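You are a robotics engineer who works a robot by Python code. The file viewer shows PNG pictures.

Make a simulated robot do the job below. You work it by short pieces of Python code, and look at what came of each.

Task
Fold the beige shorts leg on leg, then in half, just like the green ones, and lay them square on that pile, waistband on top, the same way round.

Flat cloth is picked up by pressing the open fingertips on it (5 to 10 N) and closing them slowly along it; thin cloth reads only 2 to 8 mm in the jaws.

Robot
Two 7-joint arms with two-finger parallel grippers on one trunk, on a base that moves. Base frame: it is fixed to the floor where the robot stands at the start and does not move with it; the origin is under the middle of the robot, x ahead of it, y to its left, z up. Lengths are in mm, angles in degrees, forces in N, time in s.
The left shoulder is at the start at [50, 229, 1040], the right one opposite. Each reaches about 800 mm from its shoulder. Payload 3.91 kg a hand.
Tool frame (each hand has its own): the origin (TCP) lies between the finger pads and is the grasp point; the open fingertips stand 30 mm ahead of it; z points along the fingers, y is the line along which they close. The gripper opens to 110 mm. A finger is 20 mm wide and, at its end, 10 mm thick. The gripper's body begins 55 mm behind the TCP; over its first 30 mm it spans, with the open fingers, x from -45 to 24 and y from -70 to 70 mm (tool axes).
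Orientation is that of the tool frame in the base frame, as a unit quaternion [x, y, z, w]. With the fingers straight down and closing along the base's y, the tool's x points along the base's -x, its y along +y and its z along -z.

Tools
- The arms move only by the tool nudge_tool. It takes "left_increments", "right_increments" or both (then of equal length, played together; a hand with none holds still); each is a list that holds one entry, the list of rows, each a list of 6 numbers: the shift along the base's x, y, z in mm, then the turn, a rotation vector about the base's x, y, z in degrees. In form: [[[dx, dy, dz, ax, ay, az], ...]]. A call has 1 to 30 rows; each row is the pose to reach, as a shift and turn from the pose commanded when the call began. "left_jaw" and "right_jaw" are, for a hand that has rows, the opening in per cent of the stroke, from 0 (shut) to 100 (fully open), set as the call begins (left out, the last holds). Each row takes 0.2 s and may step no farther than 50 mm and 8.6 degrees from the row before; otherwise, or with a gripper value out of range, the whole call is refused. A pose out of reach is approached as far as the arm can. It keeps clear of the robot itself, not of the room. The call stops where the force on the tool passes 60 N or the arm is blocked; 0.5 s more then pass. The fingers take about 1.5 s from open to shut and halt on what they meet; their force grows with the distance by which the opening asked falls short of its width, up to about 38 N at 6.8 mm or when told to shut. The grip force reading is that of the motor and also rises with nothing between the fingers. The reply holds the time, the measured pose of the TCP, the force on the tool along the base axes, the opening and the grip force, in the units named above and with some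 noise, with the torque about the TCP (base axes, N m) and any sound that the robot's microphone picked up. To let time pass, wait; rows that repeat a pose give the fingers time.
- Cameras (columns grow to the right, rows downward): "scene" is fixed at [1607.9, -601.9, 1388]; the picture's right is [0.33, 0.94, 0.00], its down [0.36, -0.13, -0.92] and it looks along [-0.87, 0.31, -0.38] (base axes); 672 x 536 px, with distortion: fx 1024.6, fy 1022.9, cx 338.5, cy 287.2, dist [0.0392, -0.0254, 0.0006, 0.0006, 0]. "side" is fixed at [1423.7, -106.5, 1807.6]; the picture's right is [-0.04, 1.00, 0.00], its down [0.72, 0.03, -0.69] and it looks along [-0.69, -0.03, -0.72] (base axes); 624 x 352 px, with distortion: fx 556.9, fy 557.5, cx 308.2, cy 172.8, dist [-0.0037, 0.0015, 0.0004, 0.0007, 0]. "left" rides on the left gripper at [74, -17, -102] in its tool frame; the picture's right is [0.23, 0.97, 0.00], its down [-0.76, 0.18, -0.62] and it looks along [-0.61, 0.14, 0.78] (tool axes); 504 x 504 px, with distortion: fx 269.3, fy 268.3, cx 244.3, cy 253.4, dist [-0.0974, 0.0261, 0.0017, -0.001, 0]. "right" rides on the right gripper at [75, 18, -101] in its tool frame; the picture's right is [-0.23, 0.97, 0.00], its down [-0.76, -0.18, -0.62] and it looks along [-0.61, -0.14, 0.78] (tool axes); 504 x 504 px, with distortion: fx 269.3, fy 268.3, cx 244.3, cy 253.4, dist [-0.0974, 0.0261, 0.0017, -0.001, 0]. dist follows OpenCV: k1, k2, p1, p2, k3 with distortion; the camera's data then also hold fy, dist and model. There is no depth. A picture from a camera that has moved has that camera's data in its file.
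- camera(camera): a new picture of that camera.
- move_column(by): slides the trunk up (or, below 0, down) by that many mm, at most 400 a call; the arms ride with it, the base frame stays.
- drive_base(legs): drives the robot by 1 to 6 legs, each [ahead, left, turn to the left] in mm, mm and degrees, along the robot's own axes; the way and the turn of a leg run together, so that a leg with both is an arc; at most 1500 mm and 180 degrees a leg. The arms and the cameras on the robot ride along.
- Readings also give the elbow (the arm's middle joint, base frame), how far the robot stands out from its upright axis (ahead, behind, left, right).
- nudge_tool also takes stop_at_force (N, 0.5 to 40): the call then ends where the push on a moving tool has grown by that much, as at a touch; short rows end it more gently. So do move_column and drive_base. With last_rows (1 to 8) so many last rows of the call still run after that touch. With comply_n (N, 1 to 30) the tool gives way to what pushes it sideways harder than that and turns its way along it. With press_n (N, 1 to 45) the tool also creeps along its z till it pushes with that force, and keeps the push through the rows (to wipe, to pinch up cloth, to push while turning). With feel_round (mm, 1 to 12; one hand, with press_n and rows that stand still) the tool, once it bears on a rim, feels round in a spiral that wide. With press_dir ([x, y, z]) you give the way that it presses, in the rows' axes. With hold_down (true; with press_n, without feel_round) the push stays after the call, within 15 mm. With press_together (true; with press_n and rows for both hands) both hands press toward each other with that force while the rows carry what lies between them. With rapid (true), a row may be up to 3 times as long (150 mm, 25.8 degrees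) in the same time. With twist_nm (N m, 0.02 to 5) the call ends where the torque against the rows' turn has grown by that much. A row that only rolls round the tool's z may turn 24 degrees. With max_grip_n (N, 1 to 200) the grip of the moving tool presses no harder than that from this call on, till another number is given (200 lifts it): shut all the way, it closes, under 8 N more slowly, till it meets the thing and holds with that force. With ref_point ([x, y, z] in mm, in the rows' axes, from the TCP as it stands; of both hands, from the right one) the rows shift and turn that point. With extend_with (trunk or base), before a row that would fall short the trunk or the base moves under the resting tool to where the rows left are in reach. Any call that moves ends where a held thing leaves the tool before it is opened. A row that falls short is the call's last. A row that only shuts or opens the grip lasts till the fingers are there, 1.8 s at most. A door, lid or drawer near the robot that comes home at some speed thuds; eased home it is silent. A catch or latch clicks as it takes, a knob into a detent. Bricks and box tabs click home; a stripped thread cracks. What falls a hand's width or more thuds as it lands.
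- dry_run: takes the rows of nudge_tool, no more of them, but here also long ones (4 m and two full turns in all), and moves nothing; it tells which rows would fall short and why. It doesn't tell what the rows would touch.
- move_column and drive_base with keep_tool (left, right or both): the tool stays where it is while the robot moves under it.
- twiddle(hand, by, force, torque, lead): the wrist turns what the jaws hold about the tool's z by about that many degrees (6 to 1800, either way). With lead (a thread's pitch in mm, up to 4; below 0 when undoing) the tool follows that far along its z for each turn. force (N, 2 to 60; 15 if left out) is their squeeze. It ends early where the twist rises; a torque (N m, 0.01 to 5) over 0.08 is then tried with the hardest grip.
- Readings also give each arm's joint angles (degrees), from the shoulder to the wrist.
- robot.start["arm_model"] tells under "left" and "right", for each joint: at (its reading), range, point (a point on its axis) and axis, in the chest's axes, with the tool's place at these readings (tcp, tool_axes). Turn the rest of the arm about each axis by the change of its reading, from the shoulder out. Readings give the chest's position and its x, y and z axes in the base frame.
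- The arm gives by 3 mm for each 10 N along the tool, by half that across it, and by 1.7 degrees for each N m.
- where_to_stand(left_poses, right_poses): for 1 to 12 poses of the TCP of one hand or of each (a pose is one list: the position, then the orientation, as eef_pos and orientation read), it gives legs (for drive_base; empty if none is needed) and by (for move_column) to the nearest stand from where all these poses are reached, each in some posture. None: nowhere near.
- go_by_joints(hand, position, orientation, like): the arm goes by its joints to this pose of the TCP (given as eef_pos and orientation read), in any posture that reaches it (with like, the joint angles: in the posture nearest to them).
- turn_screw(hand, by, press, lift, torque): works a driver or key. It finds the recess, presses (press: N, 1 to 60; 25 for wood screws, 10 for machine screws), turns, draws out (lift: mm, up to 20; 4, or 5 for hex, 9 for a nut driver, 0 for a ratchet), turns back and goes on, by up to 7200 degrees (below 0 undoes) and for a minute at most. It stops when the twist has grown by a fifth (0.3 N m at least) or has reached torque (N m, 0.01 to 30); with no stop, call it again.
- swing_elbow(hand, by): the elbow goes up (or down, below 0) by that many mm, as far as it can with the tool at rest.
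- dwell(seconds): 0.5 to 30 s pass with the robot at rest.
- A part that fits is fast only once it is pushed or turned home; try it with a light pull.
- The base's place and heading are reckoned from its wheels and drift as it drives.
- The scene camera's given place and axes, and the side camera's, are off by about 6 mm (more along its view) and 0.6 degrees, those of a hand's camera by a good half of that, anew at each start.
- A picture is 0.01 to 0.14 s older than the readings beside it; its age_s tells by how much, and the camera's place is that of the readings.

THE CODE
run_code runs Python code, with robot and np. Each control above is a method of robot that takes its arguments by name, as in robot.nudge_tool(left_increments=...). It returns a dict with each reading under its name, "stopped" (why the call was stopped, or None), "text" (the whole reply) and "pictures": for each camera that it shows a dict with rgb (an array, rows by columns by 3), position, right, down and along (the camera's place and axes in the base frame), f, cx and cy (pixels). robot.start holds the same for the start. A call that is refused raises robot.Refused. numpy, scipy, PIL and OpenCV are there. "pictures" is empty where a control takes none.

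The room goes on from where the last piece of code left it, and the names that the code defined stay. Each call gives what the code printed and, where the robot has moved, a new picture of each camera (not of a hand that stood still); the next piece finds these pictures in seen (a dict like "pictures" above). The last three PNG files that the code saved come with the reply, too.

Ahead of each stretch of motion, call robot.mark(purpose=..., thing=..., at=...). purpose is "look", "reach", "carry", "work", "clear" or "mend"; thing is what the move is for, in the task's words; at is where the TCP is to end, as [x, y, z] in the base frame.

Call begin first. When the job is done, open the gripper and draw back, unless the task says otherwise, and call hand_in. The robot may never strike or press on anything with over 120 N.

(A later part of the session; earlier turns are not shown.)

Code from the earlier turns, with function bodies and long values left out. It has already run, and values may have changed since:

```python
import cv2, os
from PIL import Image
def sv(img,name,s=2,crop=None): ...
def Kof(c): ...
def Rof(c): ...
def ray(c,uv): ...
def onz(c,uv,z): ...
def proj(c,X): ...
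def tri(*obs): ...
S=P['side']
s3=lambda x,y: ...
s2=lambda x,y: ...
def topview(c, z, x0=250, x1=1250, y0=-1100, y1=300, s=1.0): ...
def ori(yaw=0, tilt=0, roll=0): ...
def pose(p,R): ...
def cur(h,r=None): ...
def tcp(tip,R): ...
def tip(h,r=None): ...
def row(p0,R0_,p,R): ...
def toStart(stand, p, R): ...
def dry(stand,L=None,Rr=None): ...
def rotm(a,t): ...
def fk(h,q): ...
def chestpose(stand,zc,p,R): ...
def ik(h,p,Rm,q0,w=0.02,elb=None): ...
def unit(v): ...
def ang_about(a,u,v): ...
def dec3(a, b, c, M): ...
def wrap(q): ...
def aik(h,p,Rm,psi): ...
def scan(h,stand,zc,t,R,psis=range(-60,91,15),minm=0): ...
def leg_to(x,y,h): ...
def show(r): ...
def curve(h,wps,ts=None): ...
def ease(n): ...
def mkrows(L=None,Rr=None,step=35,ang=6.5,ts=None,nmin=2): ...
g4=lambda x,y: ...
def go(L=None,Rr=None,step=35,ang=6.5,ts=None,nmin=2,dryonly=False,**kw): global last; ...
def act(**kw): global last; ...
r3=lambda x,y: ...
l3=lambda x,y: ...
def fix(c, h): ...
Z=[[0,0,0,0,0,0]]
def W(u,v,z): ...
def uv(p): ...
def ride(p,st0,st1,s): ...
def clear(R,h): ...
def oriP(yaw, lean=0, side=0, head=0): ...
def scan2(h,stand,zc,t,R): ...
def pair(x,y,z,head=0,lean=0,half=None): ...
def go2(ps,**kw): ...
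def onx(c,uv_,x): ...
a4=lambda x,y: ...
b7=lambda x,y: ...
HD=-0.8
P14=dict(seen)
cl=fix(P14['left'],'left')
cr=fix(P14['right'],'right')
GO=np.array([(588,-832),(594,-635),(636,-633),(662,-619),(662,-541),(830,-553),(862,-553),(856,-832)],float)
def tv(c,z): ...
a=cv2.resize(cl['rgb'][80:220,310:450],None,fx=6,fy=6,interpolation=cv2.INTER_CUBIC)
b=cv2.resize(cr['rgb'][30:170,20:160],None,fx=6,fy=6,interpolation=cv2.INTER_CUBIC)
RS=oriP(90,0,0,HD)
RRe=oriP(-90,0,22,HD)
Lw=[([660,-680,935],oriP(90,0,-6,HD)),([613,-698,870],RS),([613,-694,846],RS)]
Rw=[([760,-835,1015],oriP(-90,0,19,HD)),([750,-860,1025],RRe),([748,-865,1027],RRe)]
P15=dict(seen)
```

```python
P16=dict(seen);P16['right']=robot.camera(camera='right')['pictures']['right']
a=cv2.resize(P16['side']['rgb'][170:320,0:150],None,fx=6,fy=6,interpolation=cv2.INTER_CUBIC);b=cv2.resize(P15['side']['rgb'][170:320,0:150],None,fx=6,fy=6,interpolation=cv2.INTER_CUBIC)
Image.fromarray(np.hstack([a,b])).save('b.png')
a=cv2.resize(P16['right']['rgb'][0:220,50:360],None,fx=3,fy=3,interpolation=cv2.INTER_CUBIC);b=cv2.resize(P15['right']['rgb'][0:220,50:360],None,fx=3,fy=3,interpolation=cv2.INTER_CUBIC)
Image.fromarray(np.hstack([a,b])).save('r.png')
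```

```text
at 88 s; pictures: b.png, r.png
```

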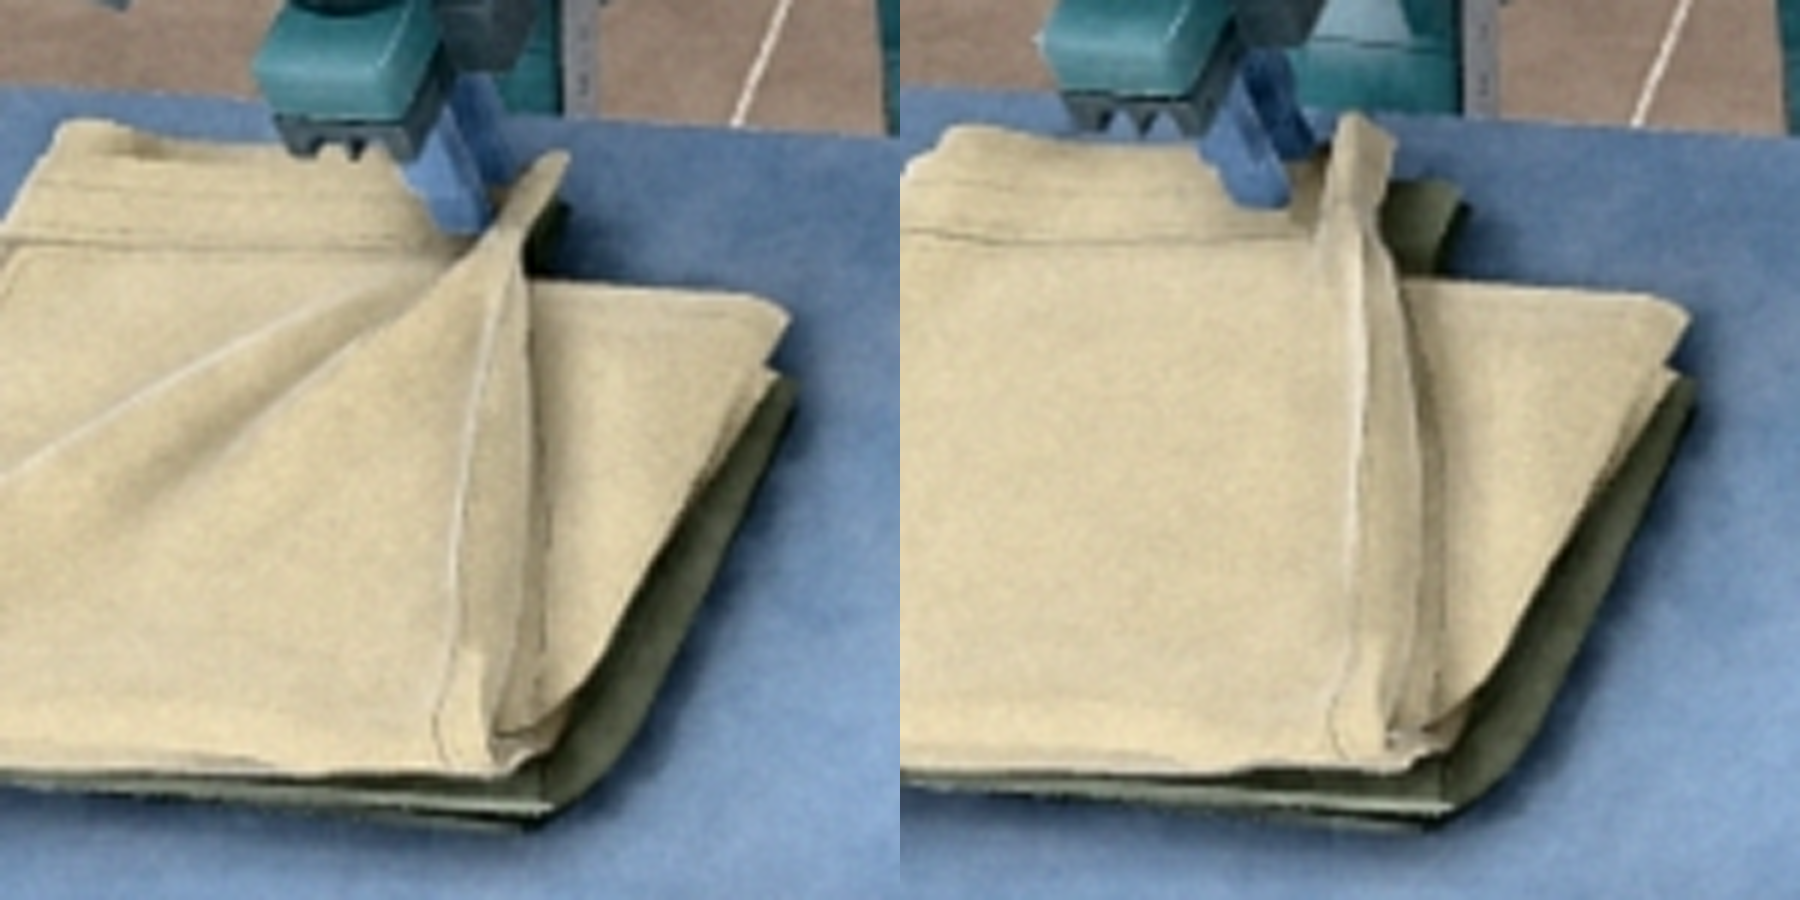

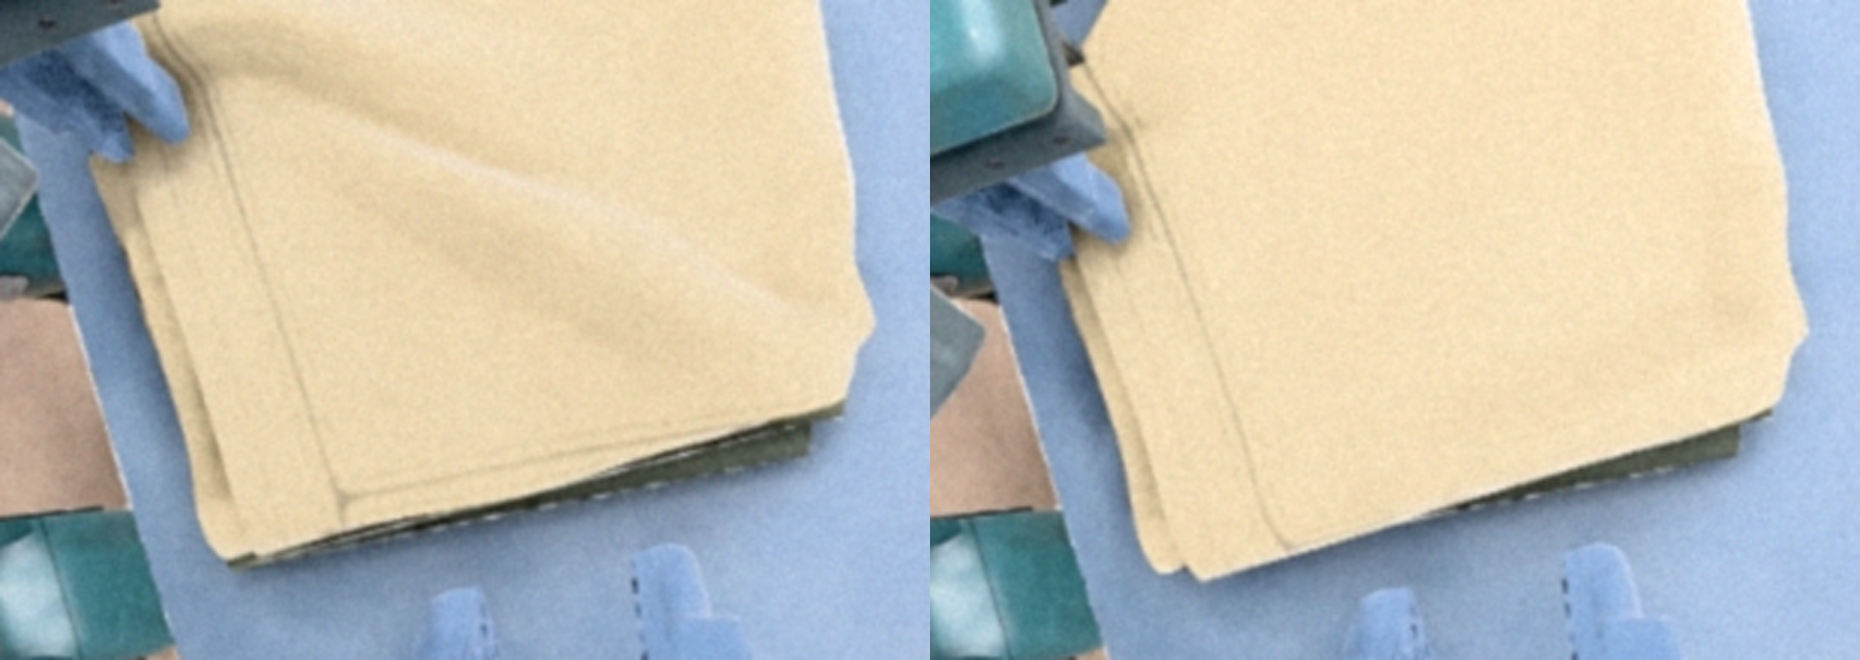

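```python
r=go(L=[([615,-660,840],RS),([613,-666,841.5],RS),([613,-666,860],RS),([620,-655,905],RS)],ts=[0,.25,.5,.72,1],step=12,nmin=10)
```

```text
stopped: None t 90.8 base [344.3, -672.7, -0.4] chest z 1160.6
  left tip [ 620.4 -654.1  902. ] F [-0.3, -0.3, -0.3] gap 13.4 gf 0.0 q [120.7, 7.1, -123.2, 126.0, -77.2, 50.5, 14.8]
  right tip [ 748.6 -865.1 1027.4] F [0.4, -0.1, -0.6] gap 26.2 gf 0.0 q [101.4, 62.0, -90.2, 113.4, -67.6, 79.8, -38.2]
   ["left joints allow a turn about the tool's z of: [190.0, -210.0]", 'stops so far: 1']
at 91 s; pictures: scene, left, side
```

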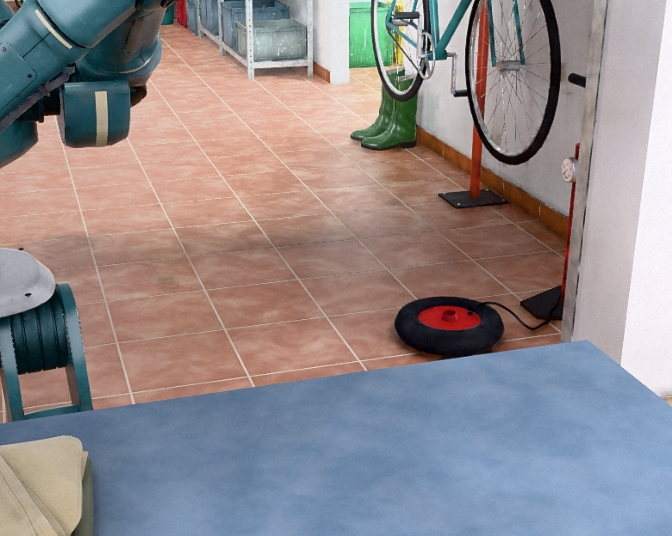

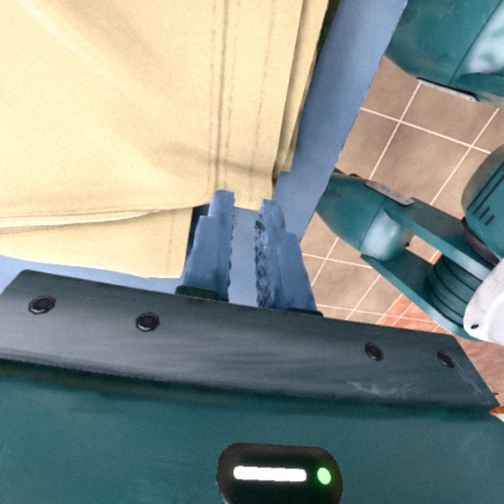

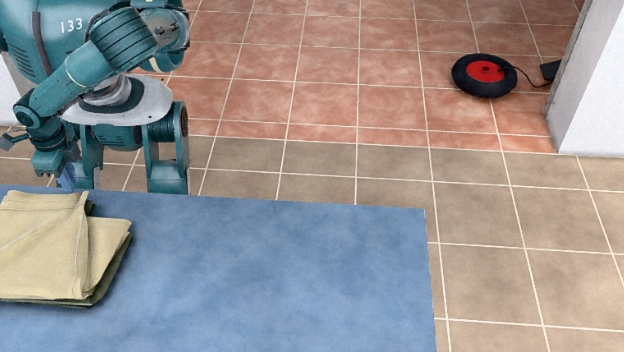

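```python
P17=dict(seen);P17['right']=robot.camera(camera='right')['pictures']['right']
a=cv2.resize(P17['side']['rgb'][170:320,0:150],None,fx=6,fy=6,interpolation=cv2.INTER_CUBIC);b=cv2.resize(P15['side']['rgb'][170:320,0:150],None,fx=6,fy=6,interpolation=cv2.INTER_CUBIC)
Image.fromarray(np.hstack([a,b])).save('b.png')
sv(P17['right']['rgb'],'r.png',4,(50,0,360,220))
sv(P17['left']['rgb'],'l.png',4,(100,60,360,300))
```

```text
at 91 s; pictures: b.png, r.png, l.png
```

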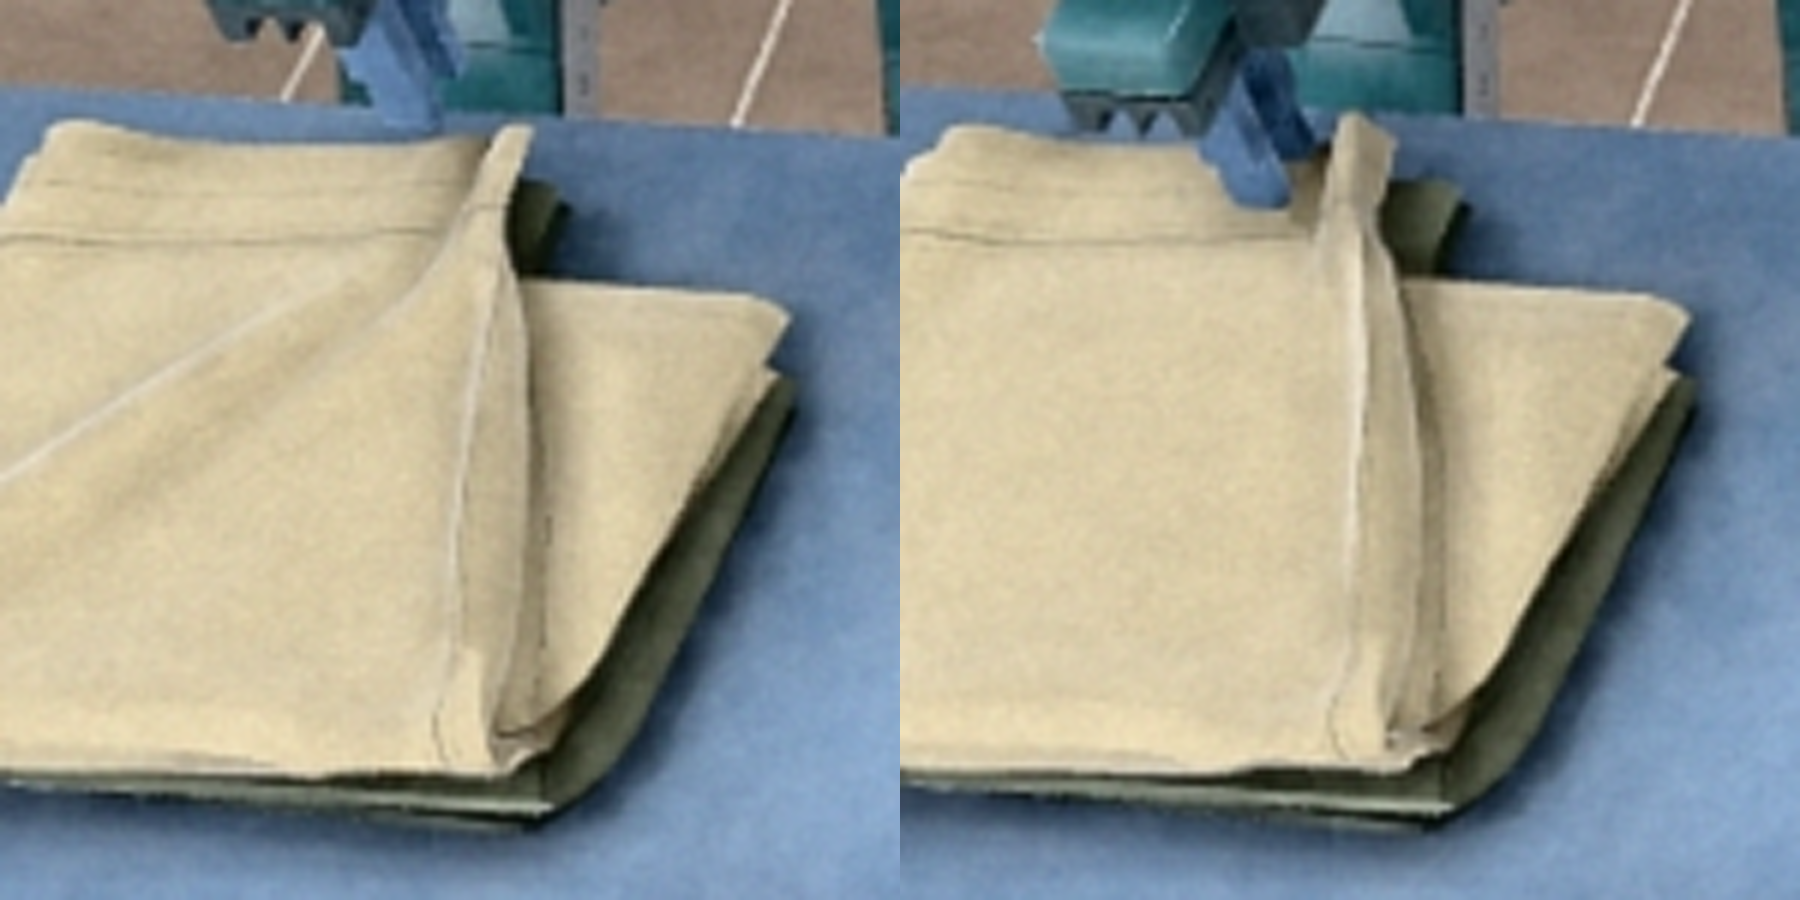

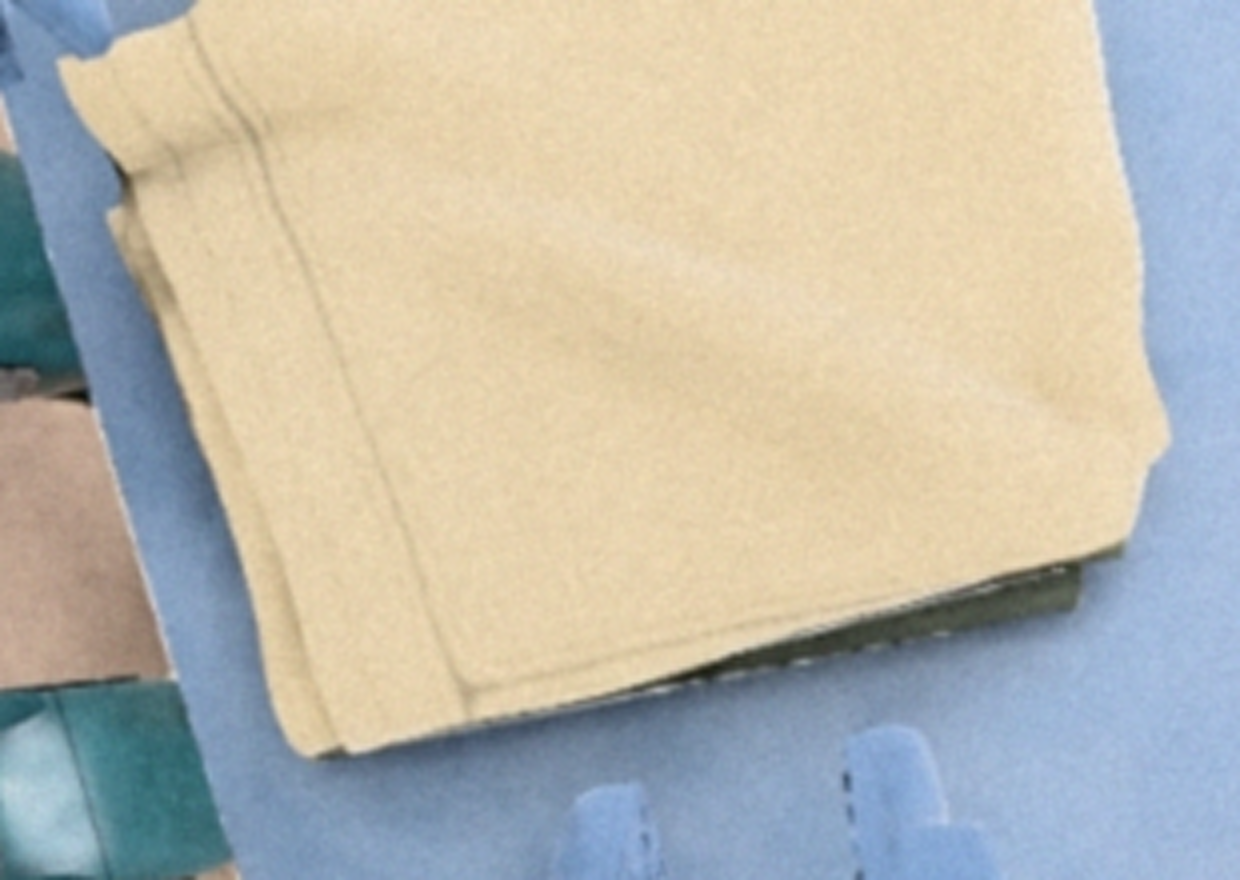

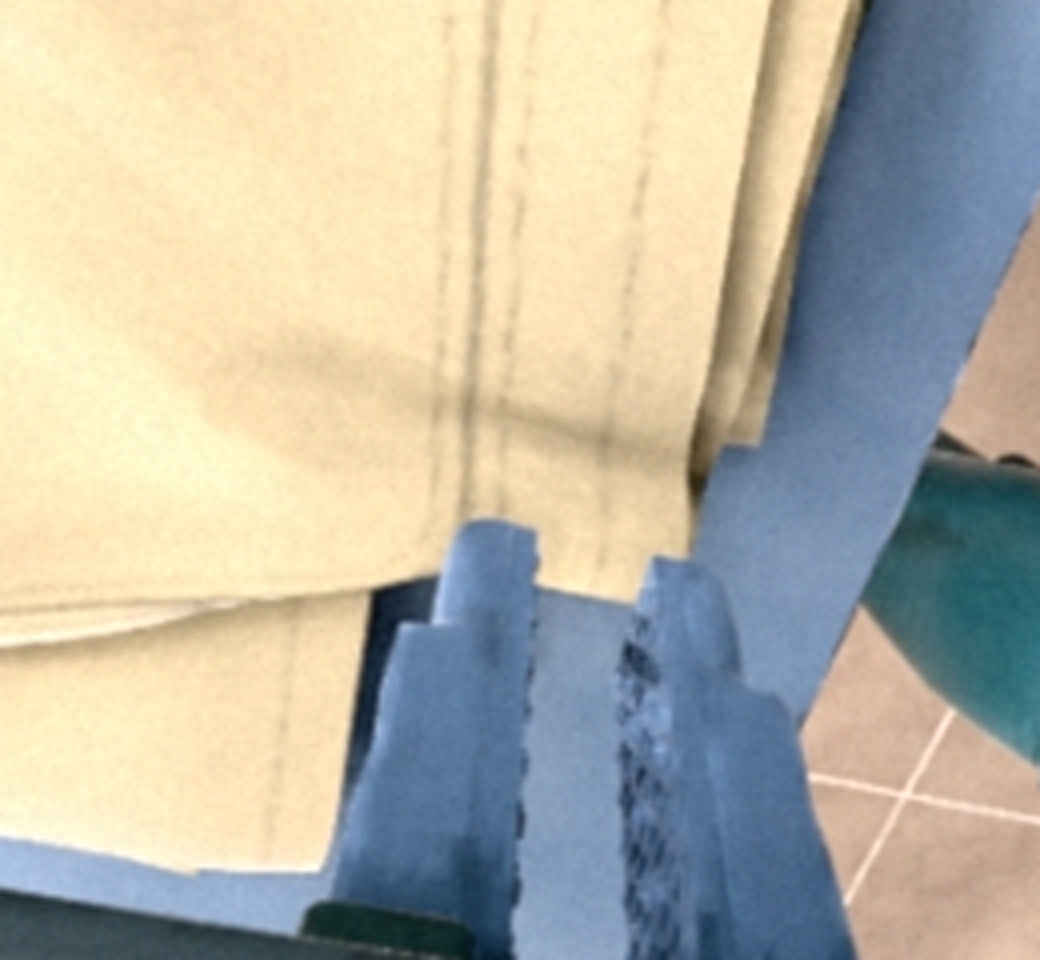

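```python
cl=fix(P17['left'],'left');cr=fix(P17['right'],'right')
rr=lambda x,y:(50+(x+.5)/4-.5,(y+.5)/4-.5);ll=lambda x,y:(100+(x+.5)/4-.5,60+(y+.5)/4-.5);ss=lambda x,y:((x+.5)/6-.5,170+(y+.5)/6-.5)
print('tip corner',tri((cr,rr(58,58)),(P17['side'],ss(530,126))))
print('tip at band seam',tri((cr,rr(186,16)),(P17['side'],ss(505,203))))
print('crease at band seam',tri((cr,rr(256,138)),(cl,ll(472,400))))
print('crease at band top',tri((cr,rr(130,178)),(cl,ll(690,470))))
print('lower corner',tri((cr,rr(107,212)),(cl,ll(760,444))))
print('finger in side',tri((P17['side'],ss(410,125)),(cr,rr(95,50))),tip('left'))
```

```text
tip corner (array([ 595.6, -641.6,  870. ]), [1.8, 1.8])
tip at band seam (array([ 631.3, -640.7,  866.2]), [1.4, 1.4])
crease at band seam (array([ 638.9, -667.8,  864.1]), [3.1, 3.1])
crease at band top (array([ 602.4, -665.9,  866.2]), [4.6, 4.6])
lower corner (array([ 592. , -671.2,  864.1]), [4.3, 4.3])
finger in side (array([ 625.5, -666.6,  903.6]), [2.7, 2.7]) [ 620.37312945 -654.05661111  902.00029965]
at 91 s; pictures: none, as the robot has not moved
```

```python
for z in (860,865,870): print(z,onz(cl,ll(585,597),z).round(1))
print('crease',onz(cl,ll(600,440),843).round(1),'lower corner',onz(cl,ll(760,444),836).round(1),'band edges',onz(cl,ll(690,470),845).round(1),onz(cl,ll(472,400),845).round(1))
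print(tri((cl,ll(585,597)),(fix(P14['left'],'left'),(400,153))))
```

```text
860 [ 615. -632.  860.]
865 [ 615.6 -634.7  865. ]
870 [ 616.3 -637.4  870. ]
crease [ 617.1 -654.7  843. ] lower corner [ 586.9 -657.9  836. ] band edges [ 600.2 -653.4  845. ] [ 640.6 -657.9  845. ]
(array([ 621.5, -648. ,  882.9]), [4.5, 4.5])
at 91 s; pictures: none, as the robot has not moved
```

```python
robot.mark(purpose='mend',thing='beige shorts, upturned waistband tip',at=[618,-637,866])
r=go(L=[([618,-642,873],RS),([618,-637,841],RS)],step=12,nmin=7)
r=act(left_increments=[Z*10],press_n=8,press_dir=[0,0,-1])
Pp=robot.camera(camera='side')['pictures']['side']
sv(Pp['rgb'],'b.png',6,(0,170,150,320))
robot.mark(purpose='clear',thing='beige shorts',at=[690,-520,1030])
r=go(L=[([618,-636,875],RS),([650,-585,960],oriP(90,0,-12,HD)),([690,-530,1005],oriP(90,0,-22,HD))],step=30,left_jaw=60)
```

```text
stopped: None t 92.6 base [344.3, -672.7, -0.4] chest z 1159.9
  left tip [ 617.7 -637.3  840.9] F [-0.2, 0.1, 0.2] gap 13.4 gf 0.2 q [114.9, 3.8, -132.2, 125.8, -89.9, 43.8, 22.0]
  right tip [ 748.6 -865.  1027.4] F [0.4, 0.1, -0.6] gap 26.2 gf 0.1 q [101.5, 61.9, -90.1, 113.4, -67.5, 79.9, -38.2]
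   ["left joints allow a turn about the tool's z of: [190.0, -150.0]", 'stops so far: 1']
stopped: None t 94.8 base [344.3, -672.7, -0.4] chest z 1160.0
  left tip [ 617.8 -637.3  835.6] F [0.8, 0.9, 8.1] gap 13.4 gf 0.2 q [114.1, 3.3, -132.8, 125.6, -91.6, 43.4, 23.3]
  right tip [ 748.3 -865.  1027.5] F [0.6, -0.2, -0.5] gap 26.2 gf 0.0 q [101.5, 62.0, -90.1, 113.4, -67.5, 79.9, -38.2]
   ["left joints allow a turn about the tool's z of: [190.0, -150.0]", 'stops so far: 1']
stopped: None t 97.5 base [344.3, -672.7, -0.4] chest z 1159.8
  left tip [ 689.8 -529.8 1002.8] F [0.2, -0.2, 0.0] gap 65.9 gf 0.0 q [129.5, 57.4, -124.9, 128.8, -62.6, 58.2, -31.3]
  right tip [ 748.6 -865.2 1027.3] F [0.4, -0.4, -0.4] gap 26.2 gf 0.1 q [101.5, 62.0, -90.1, 113.4, -67.5, 79.9, -38.2]
   ["left joints allow a turn about the tool's z of: [140.0, -210.0]", 'stops so far: 1']
at 97 s; pictures: scene, left, side, b.png
```

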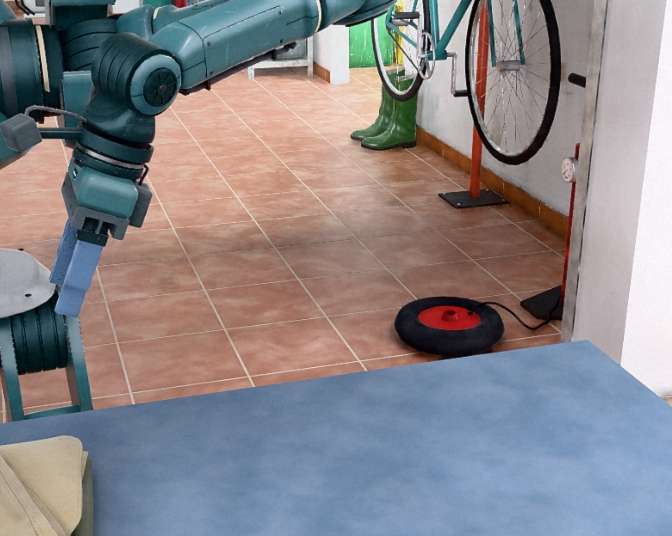

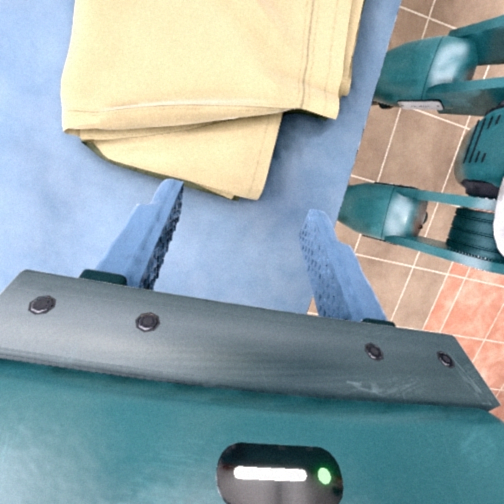

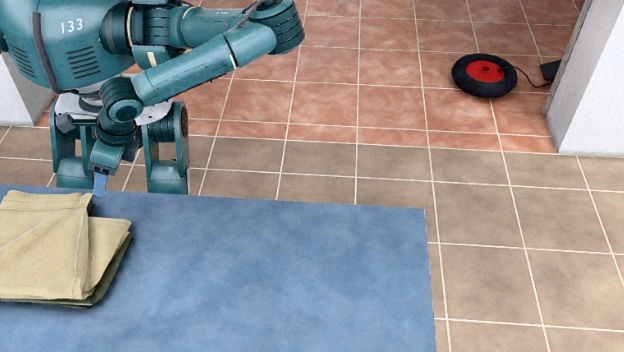

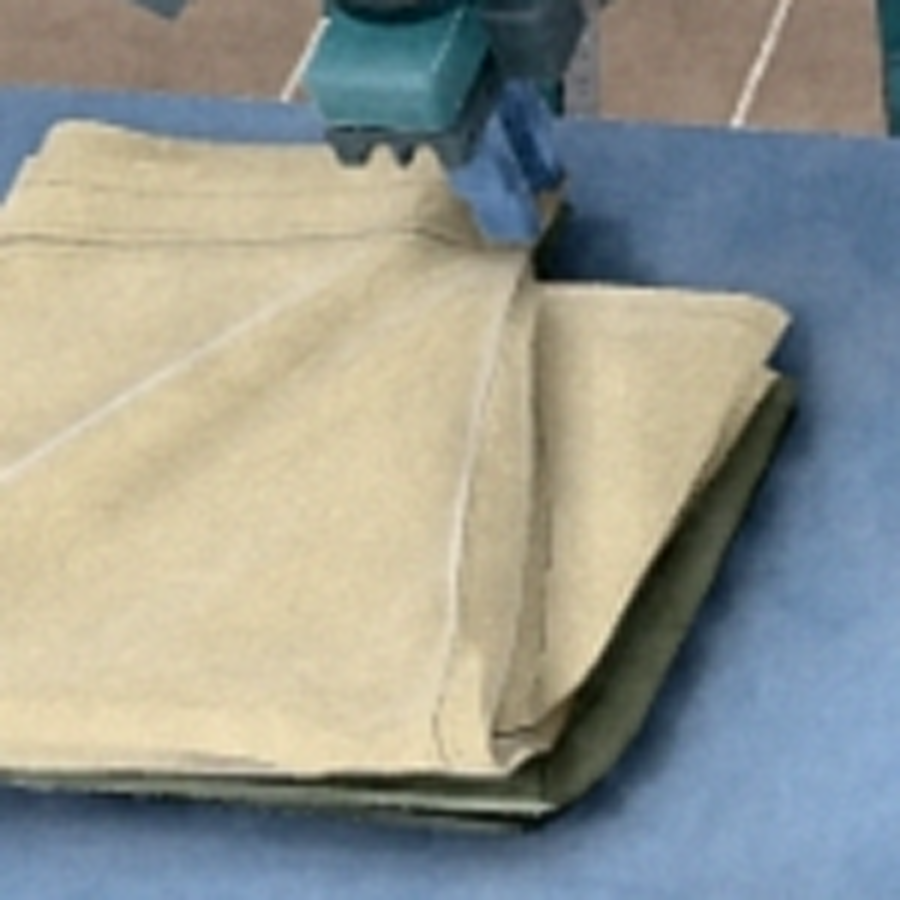

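```python
P18=dict(seen);P18['right']=robot.camera(camera='right')['pictures']['right']
cl=fix(P18['left'],'left');cr=fix(P18['right'],'right')
Image.fromarray(np.hstack([tv(cl,842),tv(cr,842)])).save('t1.png')
a=cv2.resize(P18['side']['rgb'][170:320,0:150],None,fx=6,fy=6,interpolation=cv2.INTER_CUBIC);b=cv2.resize(S['rgb'][170:320,0:150],None,fx=6,fy=6,interpolation=cv2.INTER_CUBIC)
Image.fromarray(np.hstack([a,b])).save('b.png')
print('tip',tri((cl,(337,119)),(P18['side'],(93,194))))
```

```text
tip (array([ 603., -626.,  866.]), [3.1, 3.1])
at 97 s; pictures: t1.png, b.png
```

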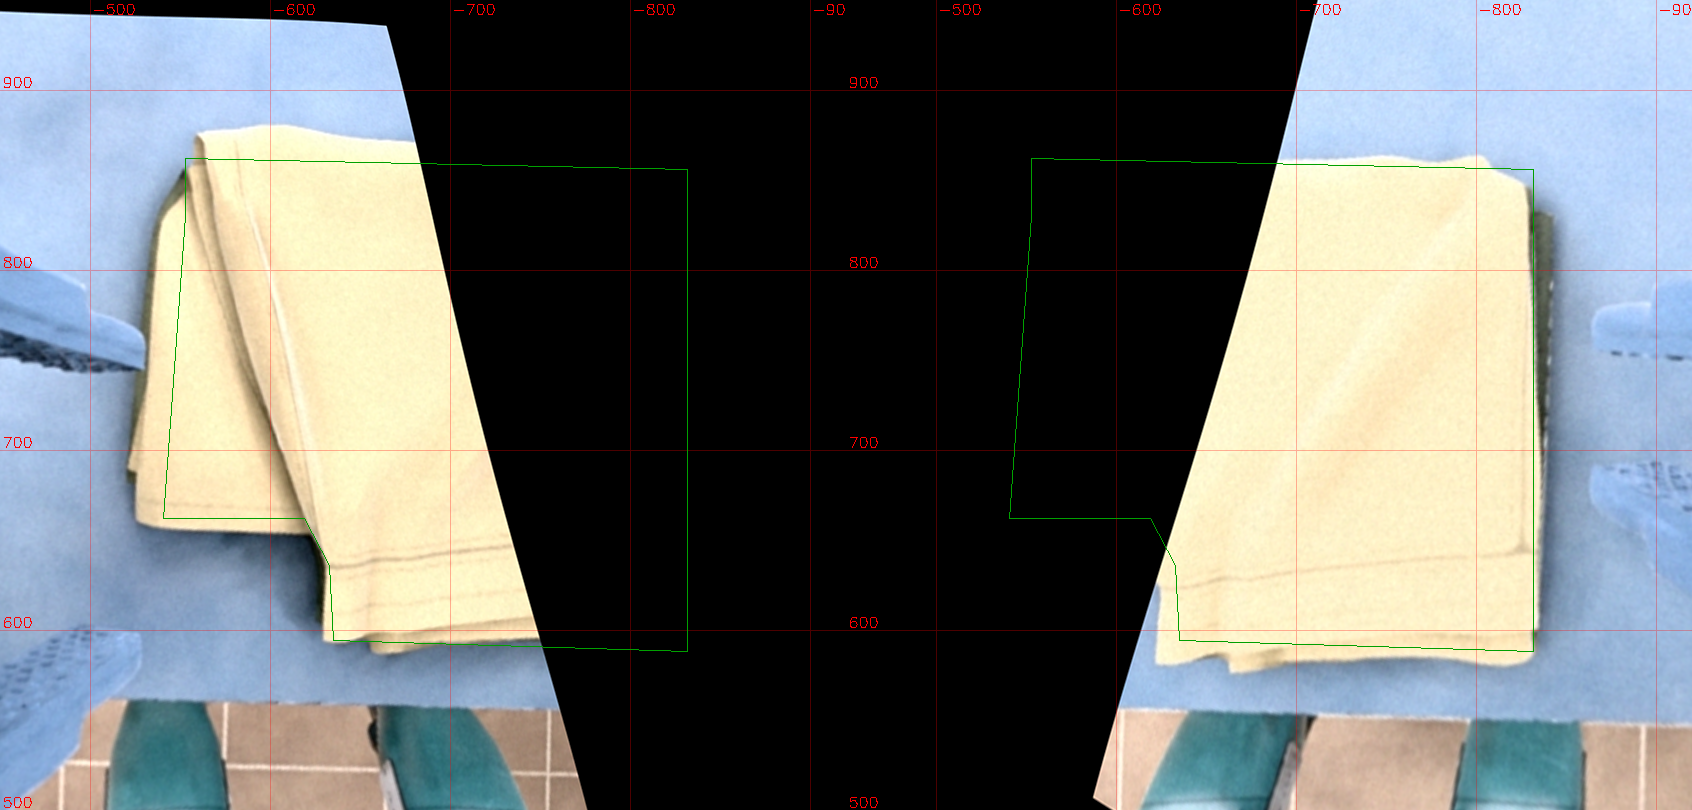

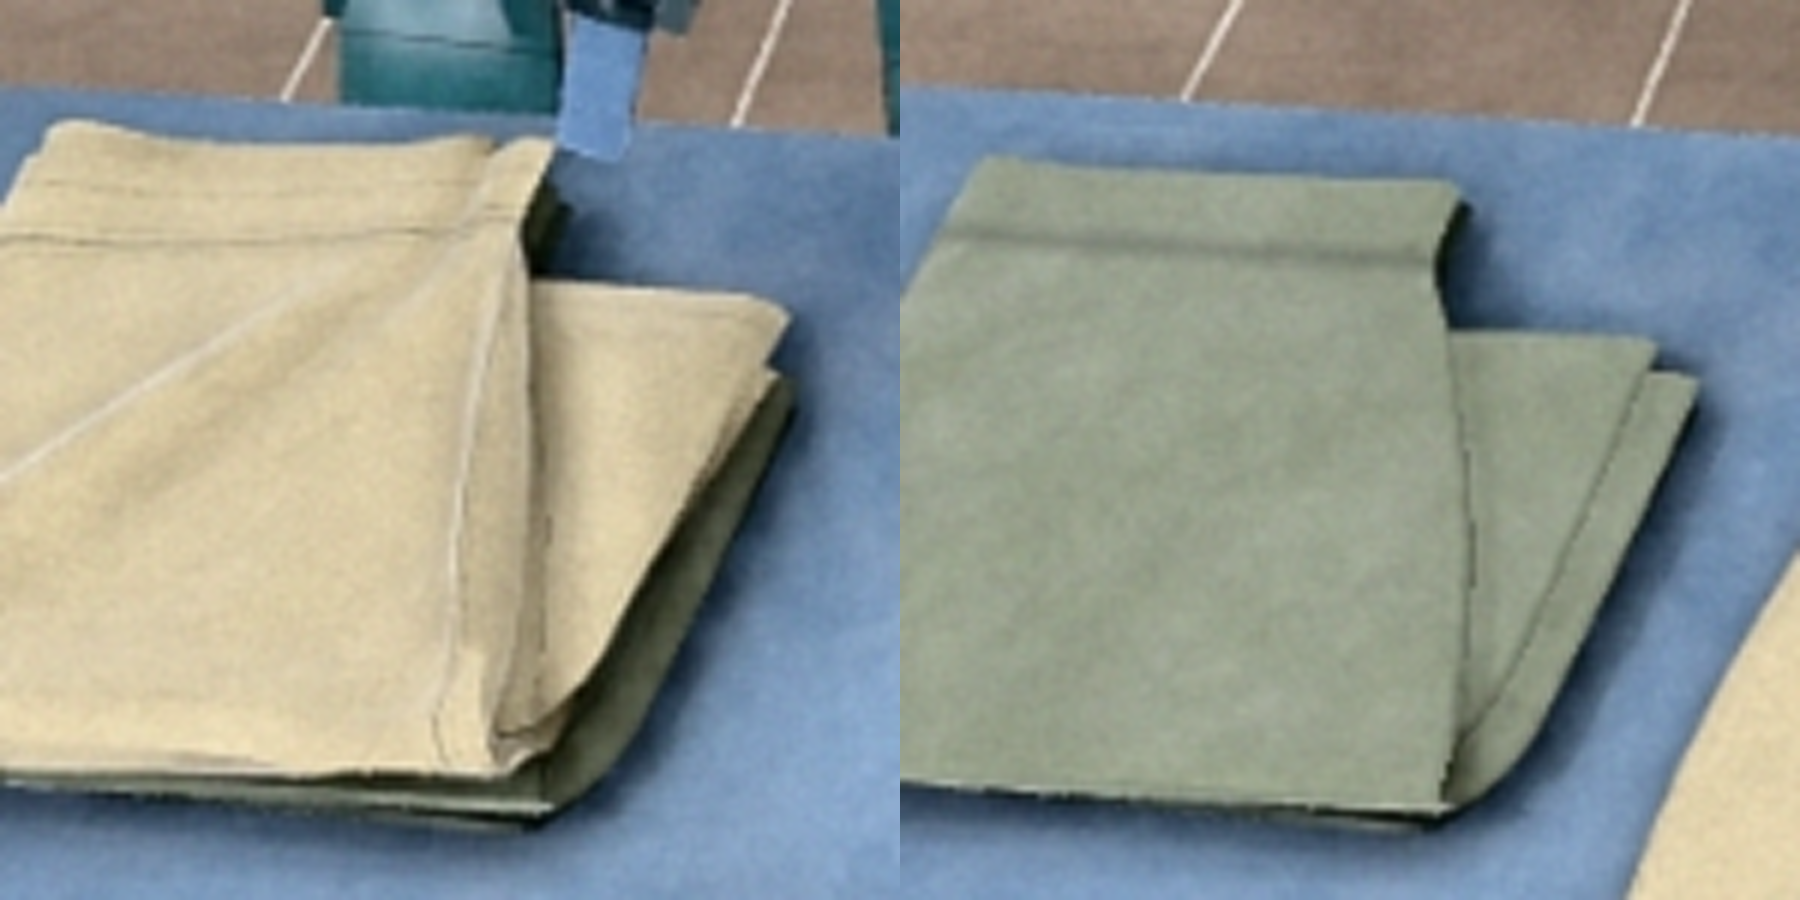

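```python
robot.mark(purpose='clear',thing='beige shorts on the green pile',at=[640,-490,1085])
r=go(L=[([640,-500,1055],oriP(90,0,-18,HD))],Rr=[([640,-875,1055],oriP(-90,0,18,HD))],step=24,nmin=6,left_jaw=100,right_jaw=100)
```

```text
stopped: None t 99.0 base [344.3, -672.7, -0.4] chest z 1159.1
  left tip [ 639.2 -499.5 1054.4] F [0.2, 0.1, -0.1] gap 110.1 gf 0.0 q [142.3, 65.6, -122.3, 135.8, -56.1, 71.6, -27.8]
  right tip [ 639.3 -873.7 1054.9] F [0.6, -0.4, -0.5] gap 109.8 gf 0.1 q [109.6, 73.8, -86.6, 134.5, -61.9, 85.2, -26.9]
   ["left joints allow a turn about the tool's z of: [150.0, -210.0]", "right joints allow a turn about the tool's z of: [200.0, -140.0]", 'stops so far: 1']
at 99 s; pictures: scene, right, left, side
```

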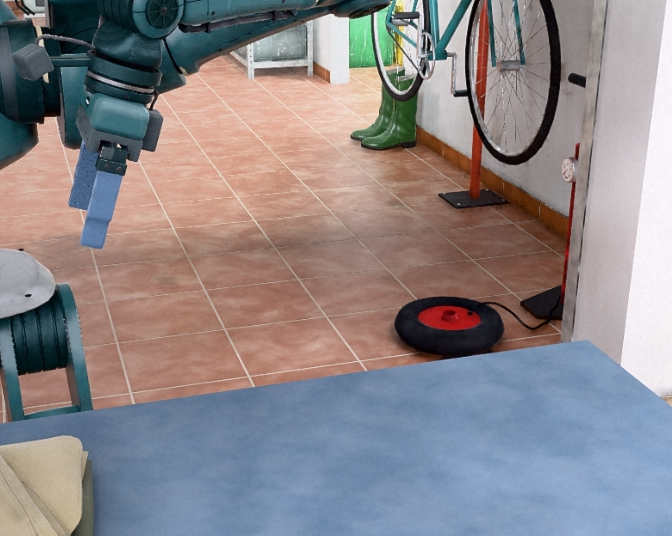

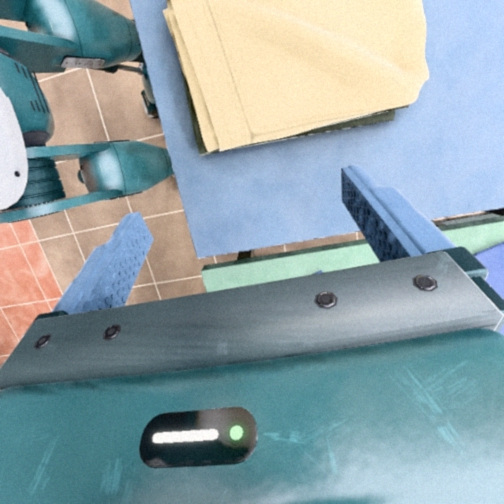

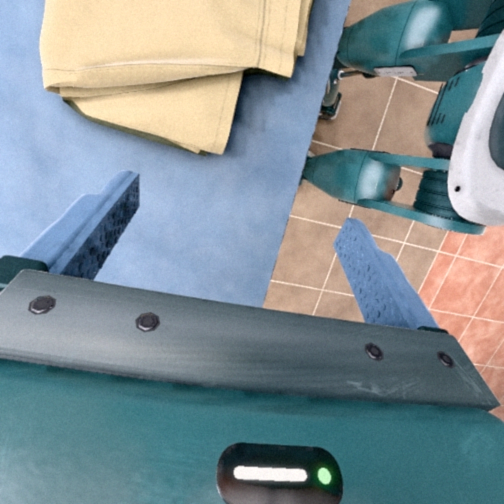

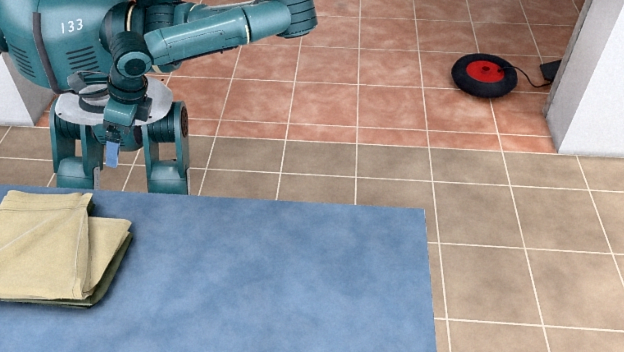

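Request:
hand_in()

```text
Handed in.
```

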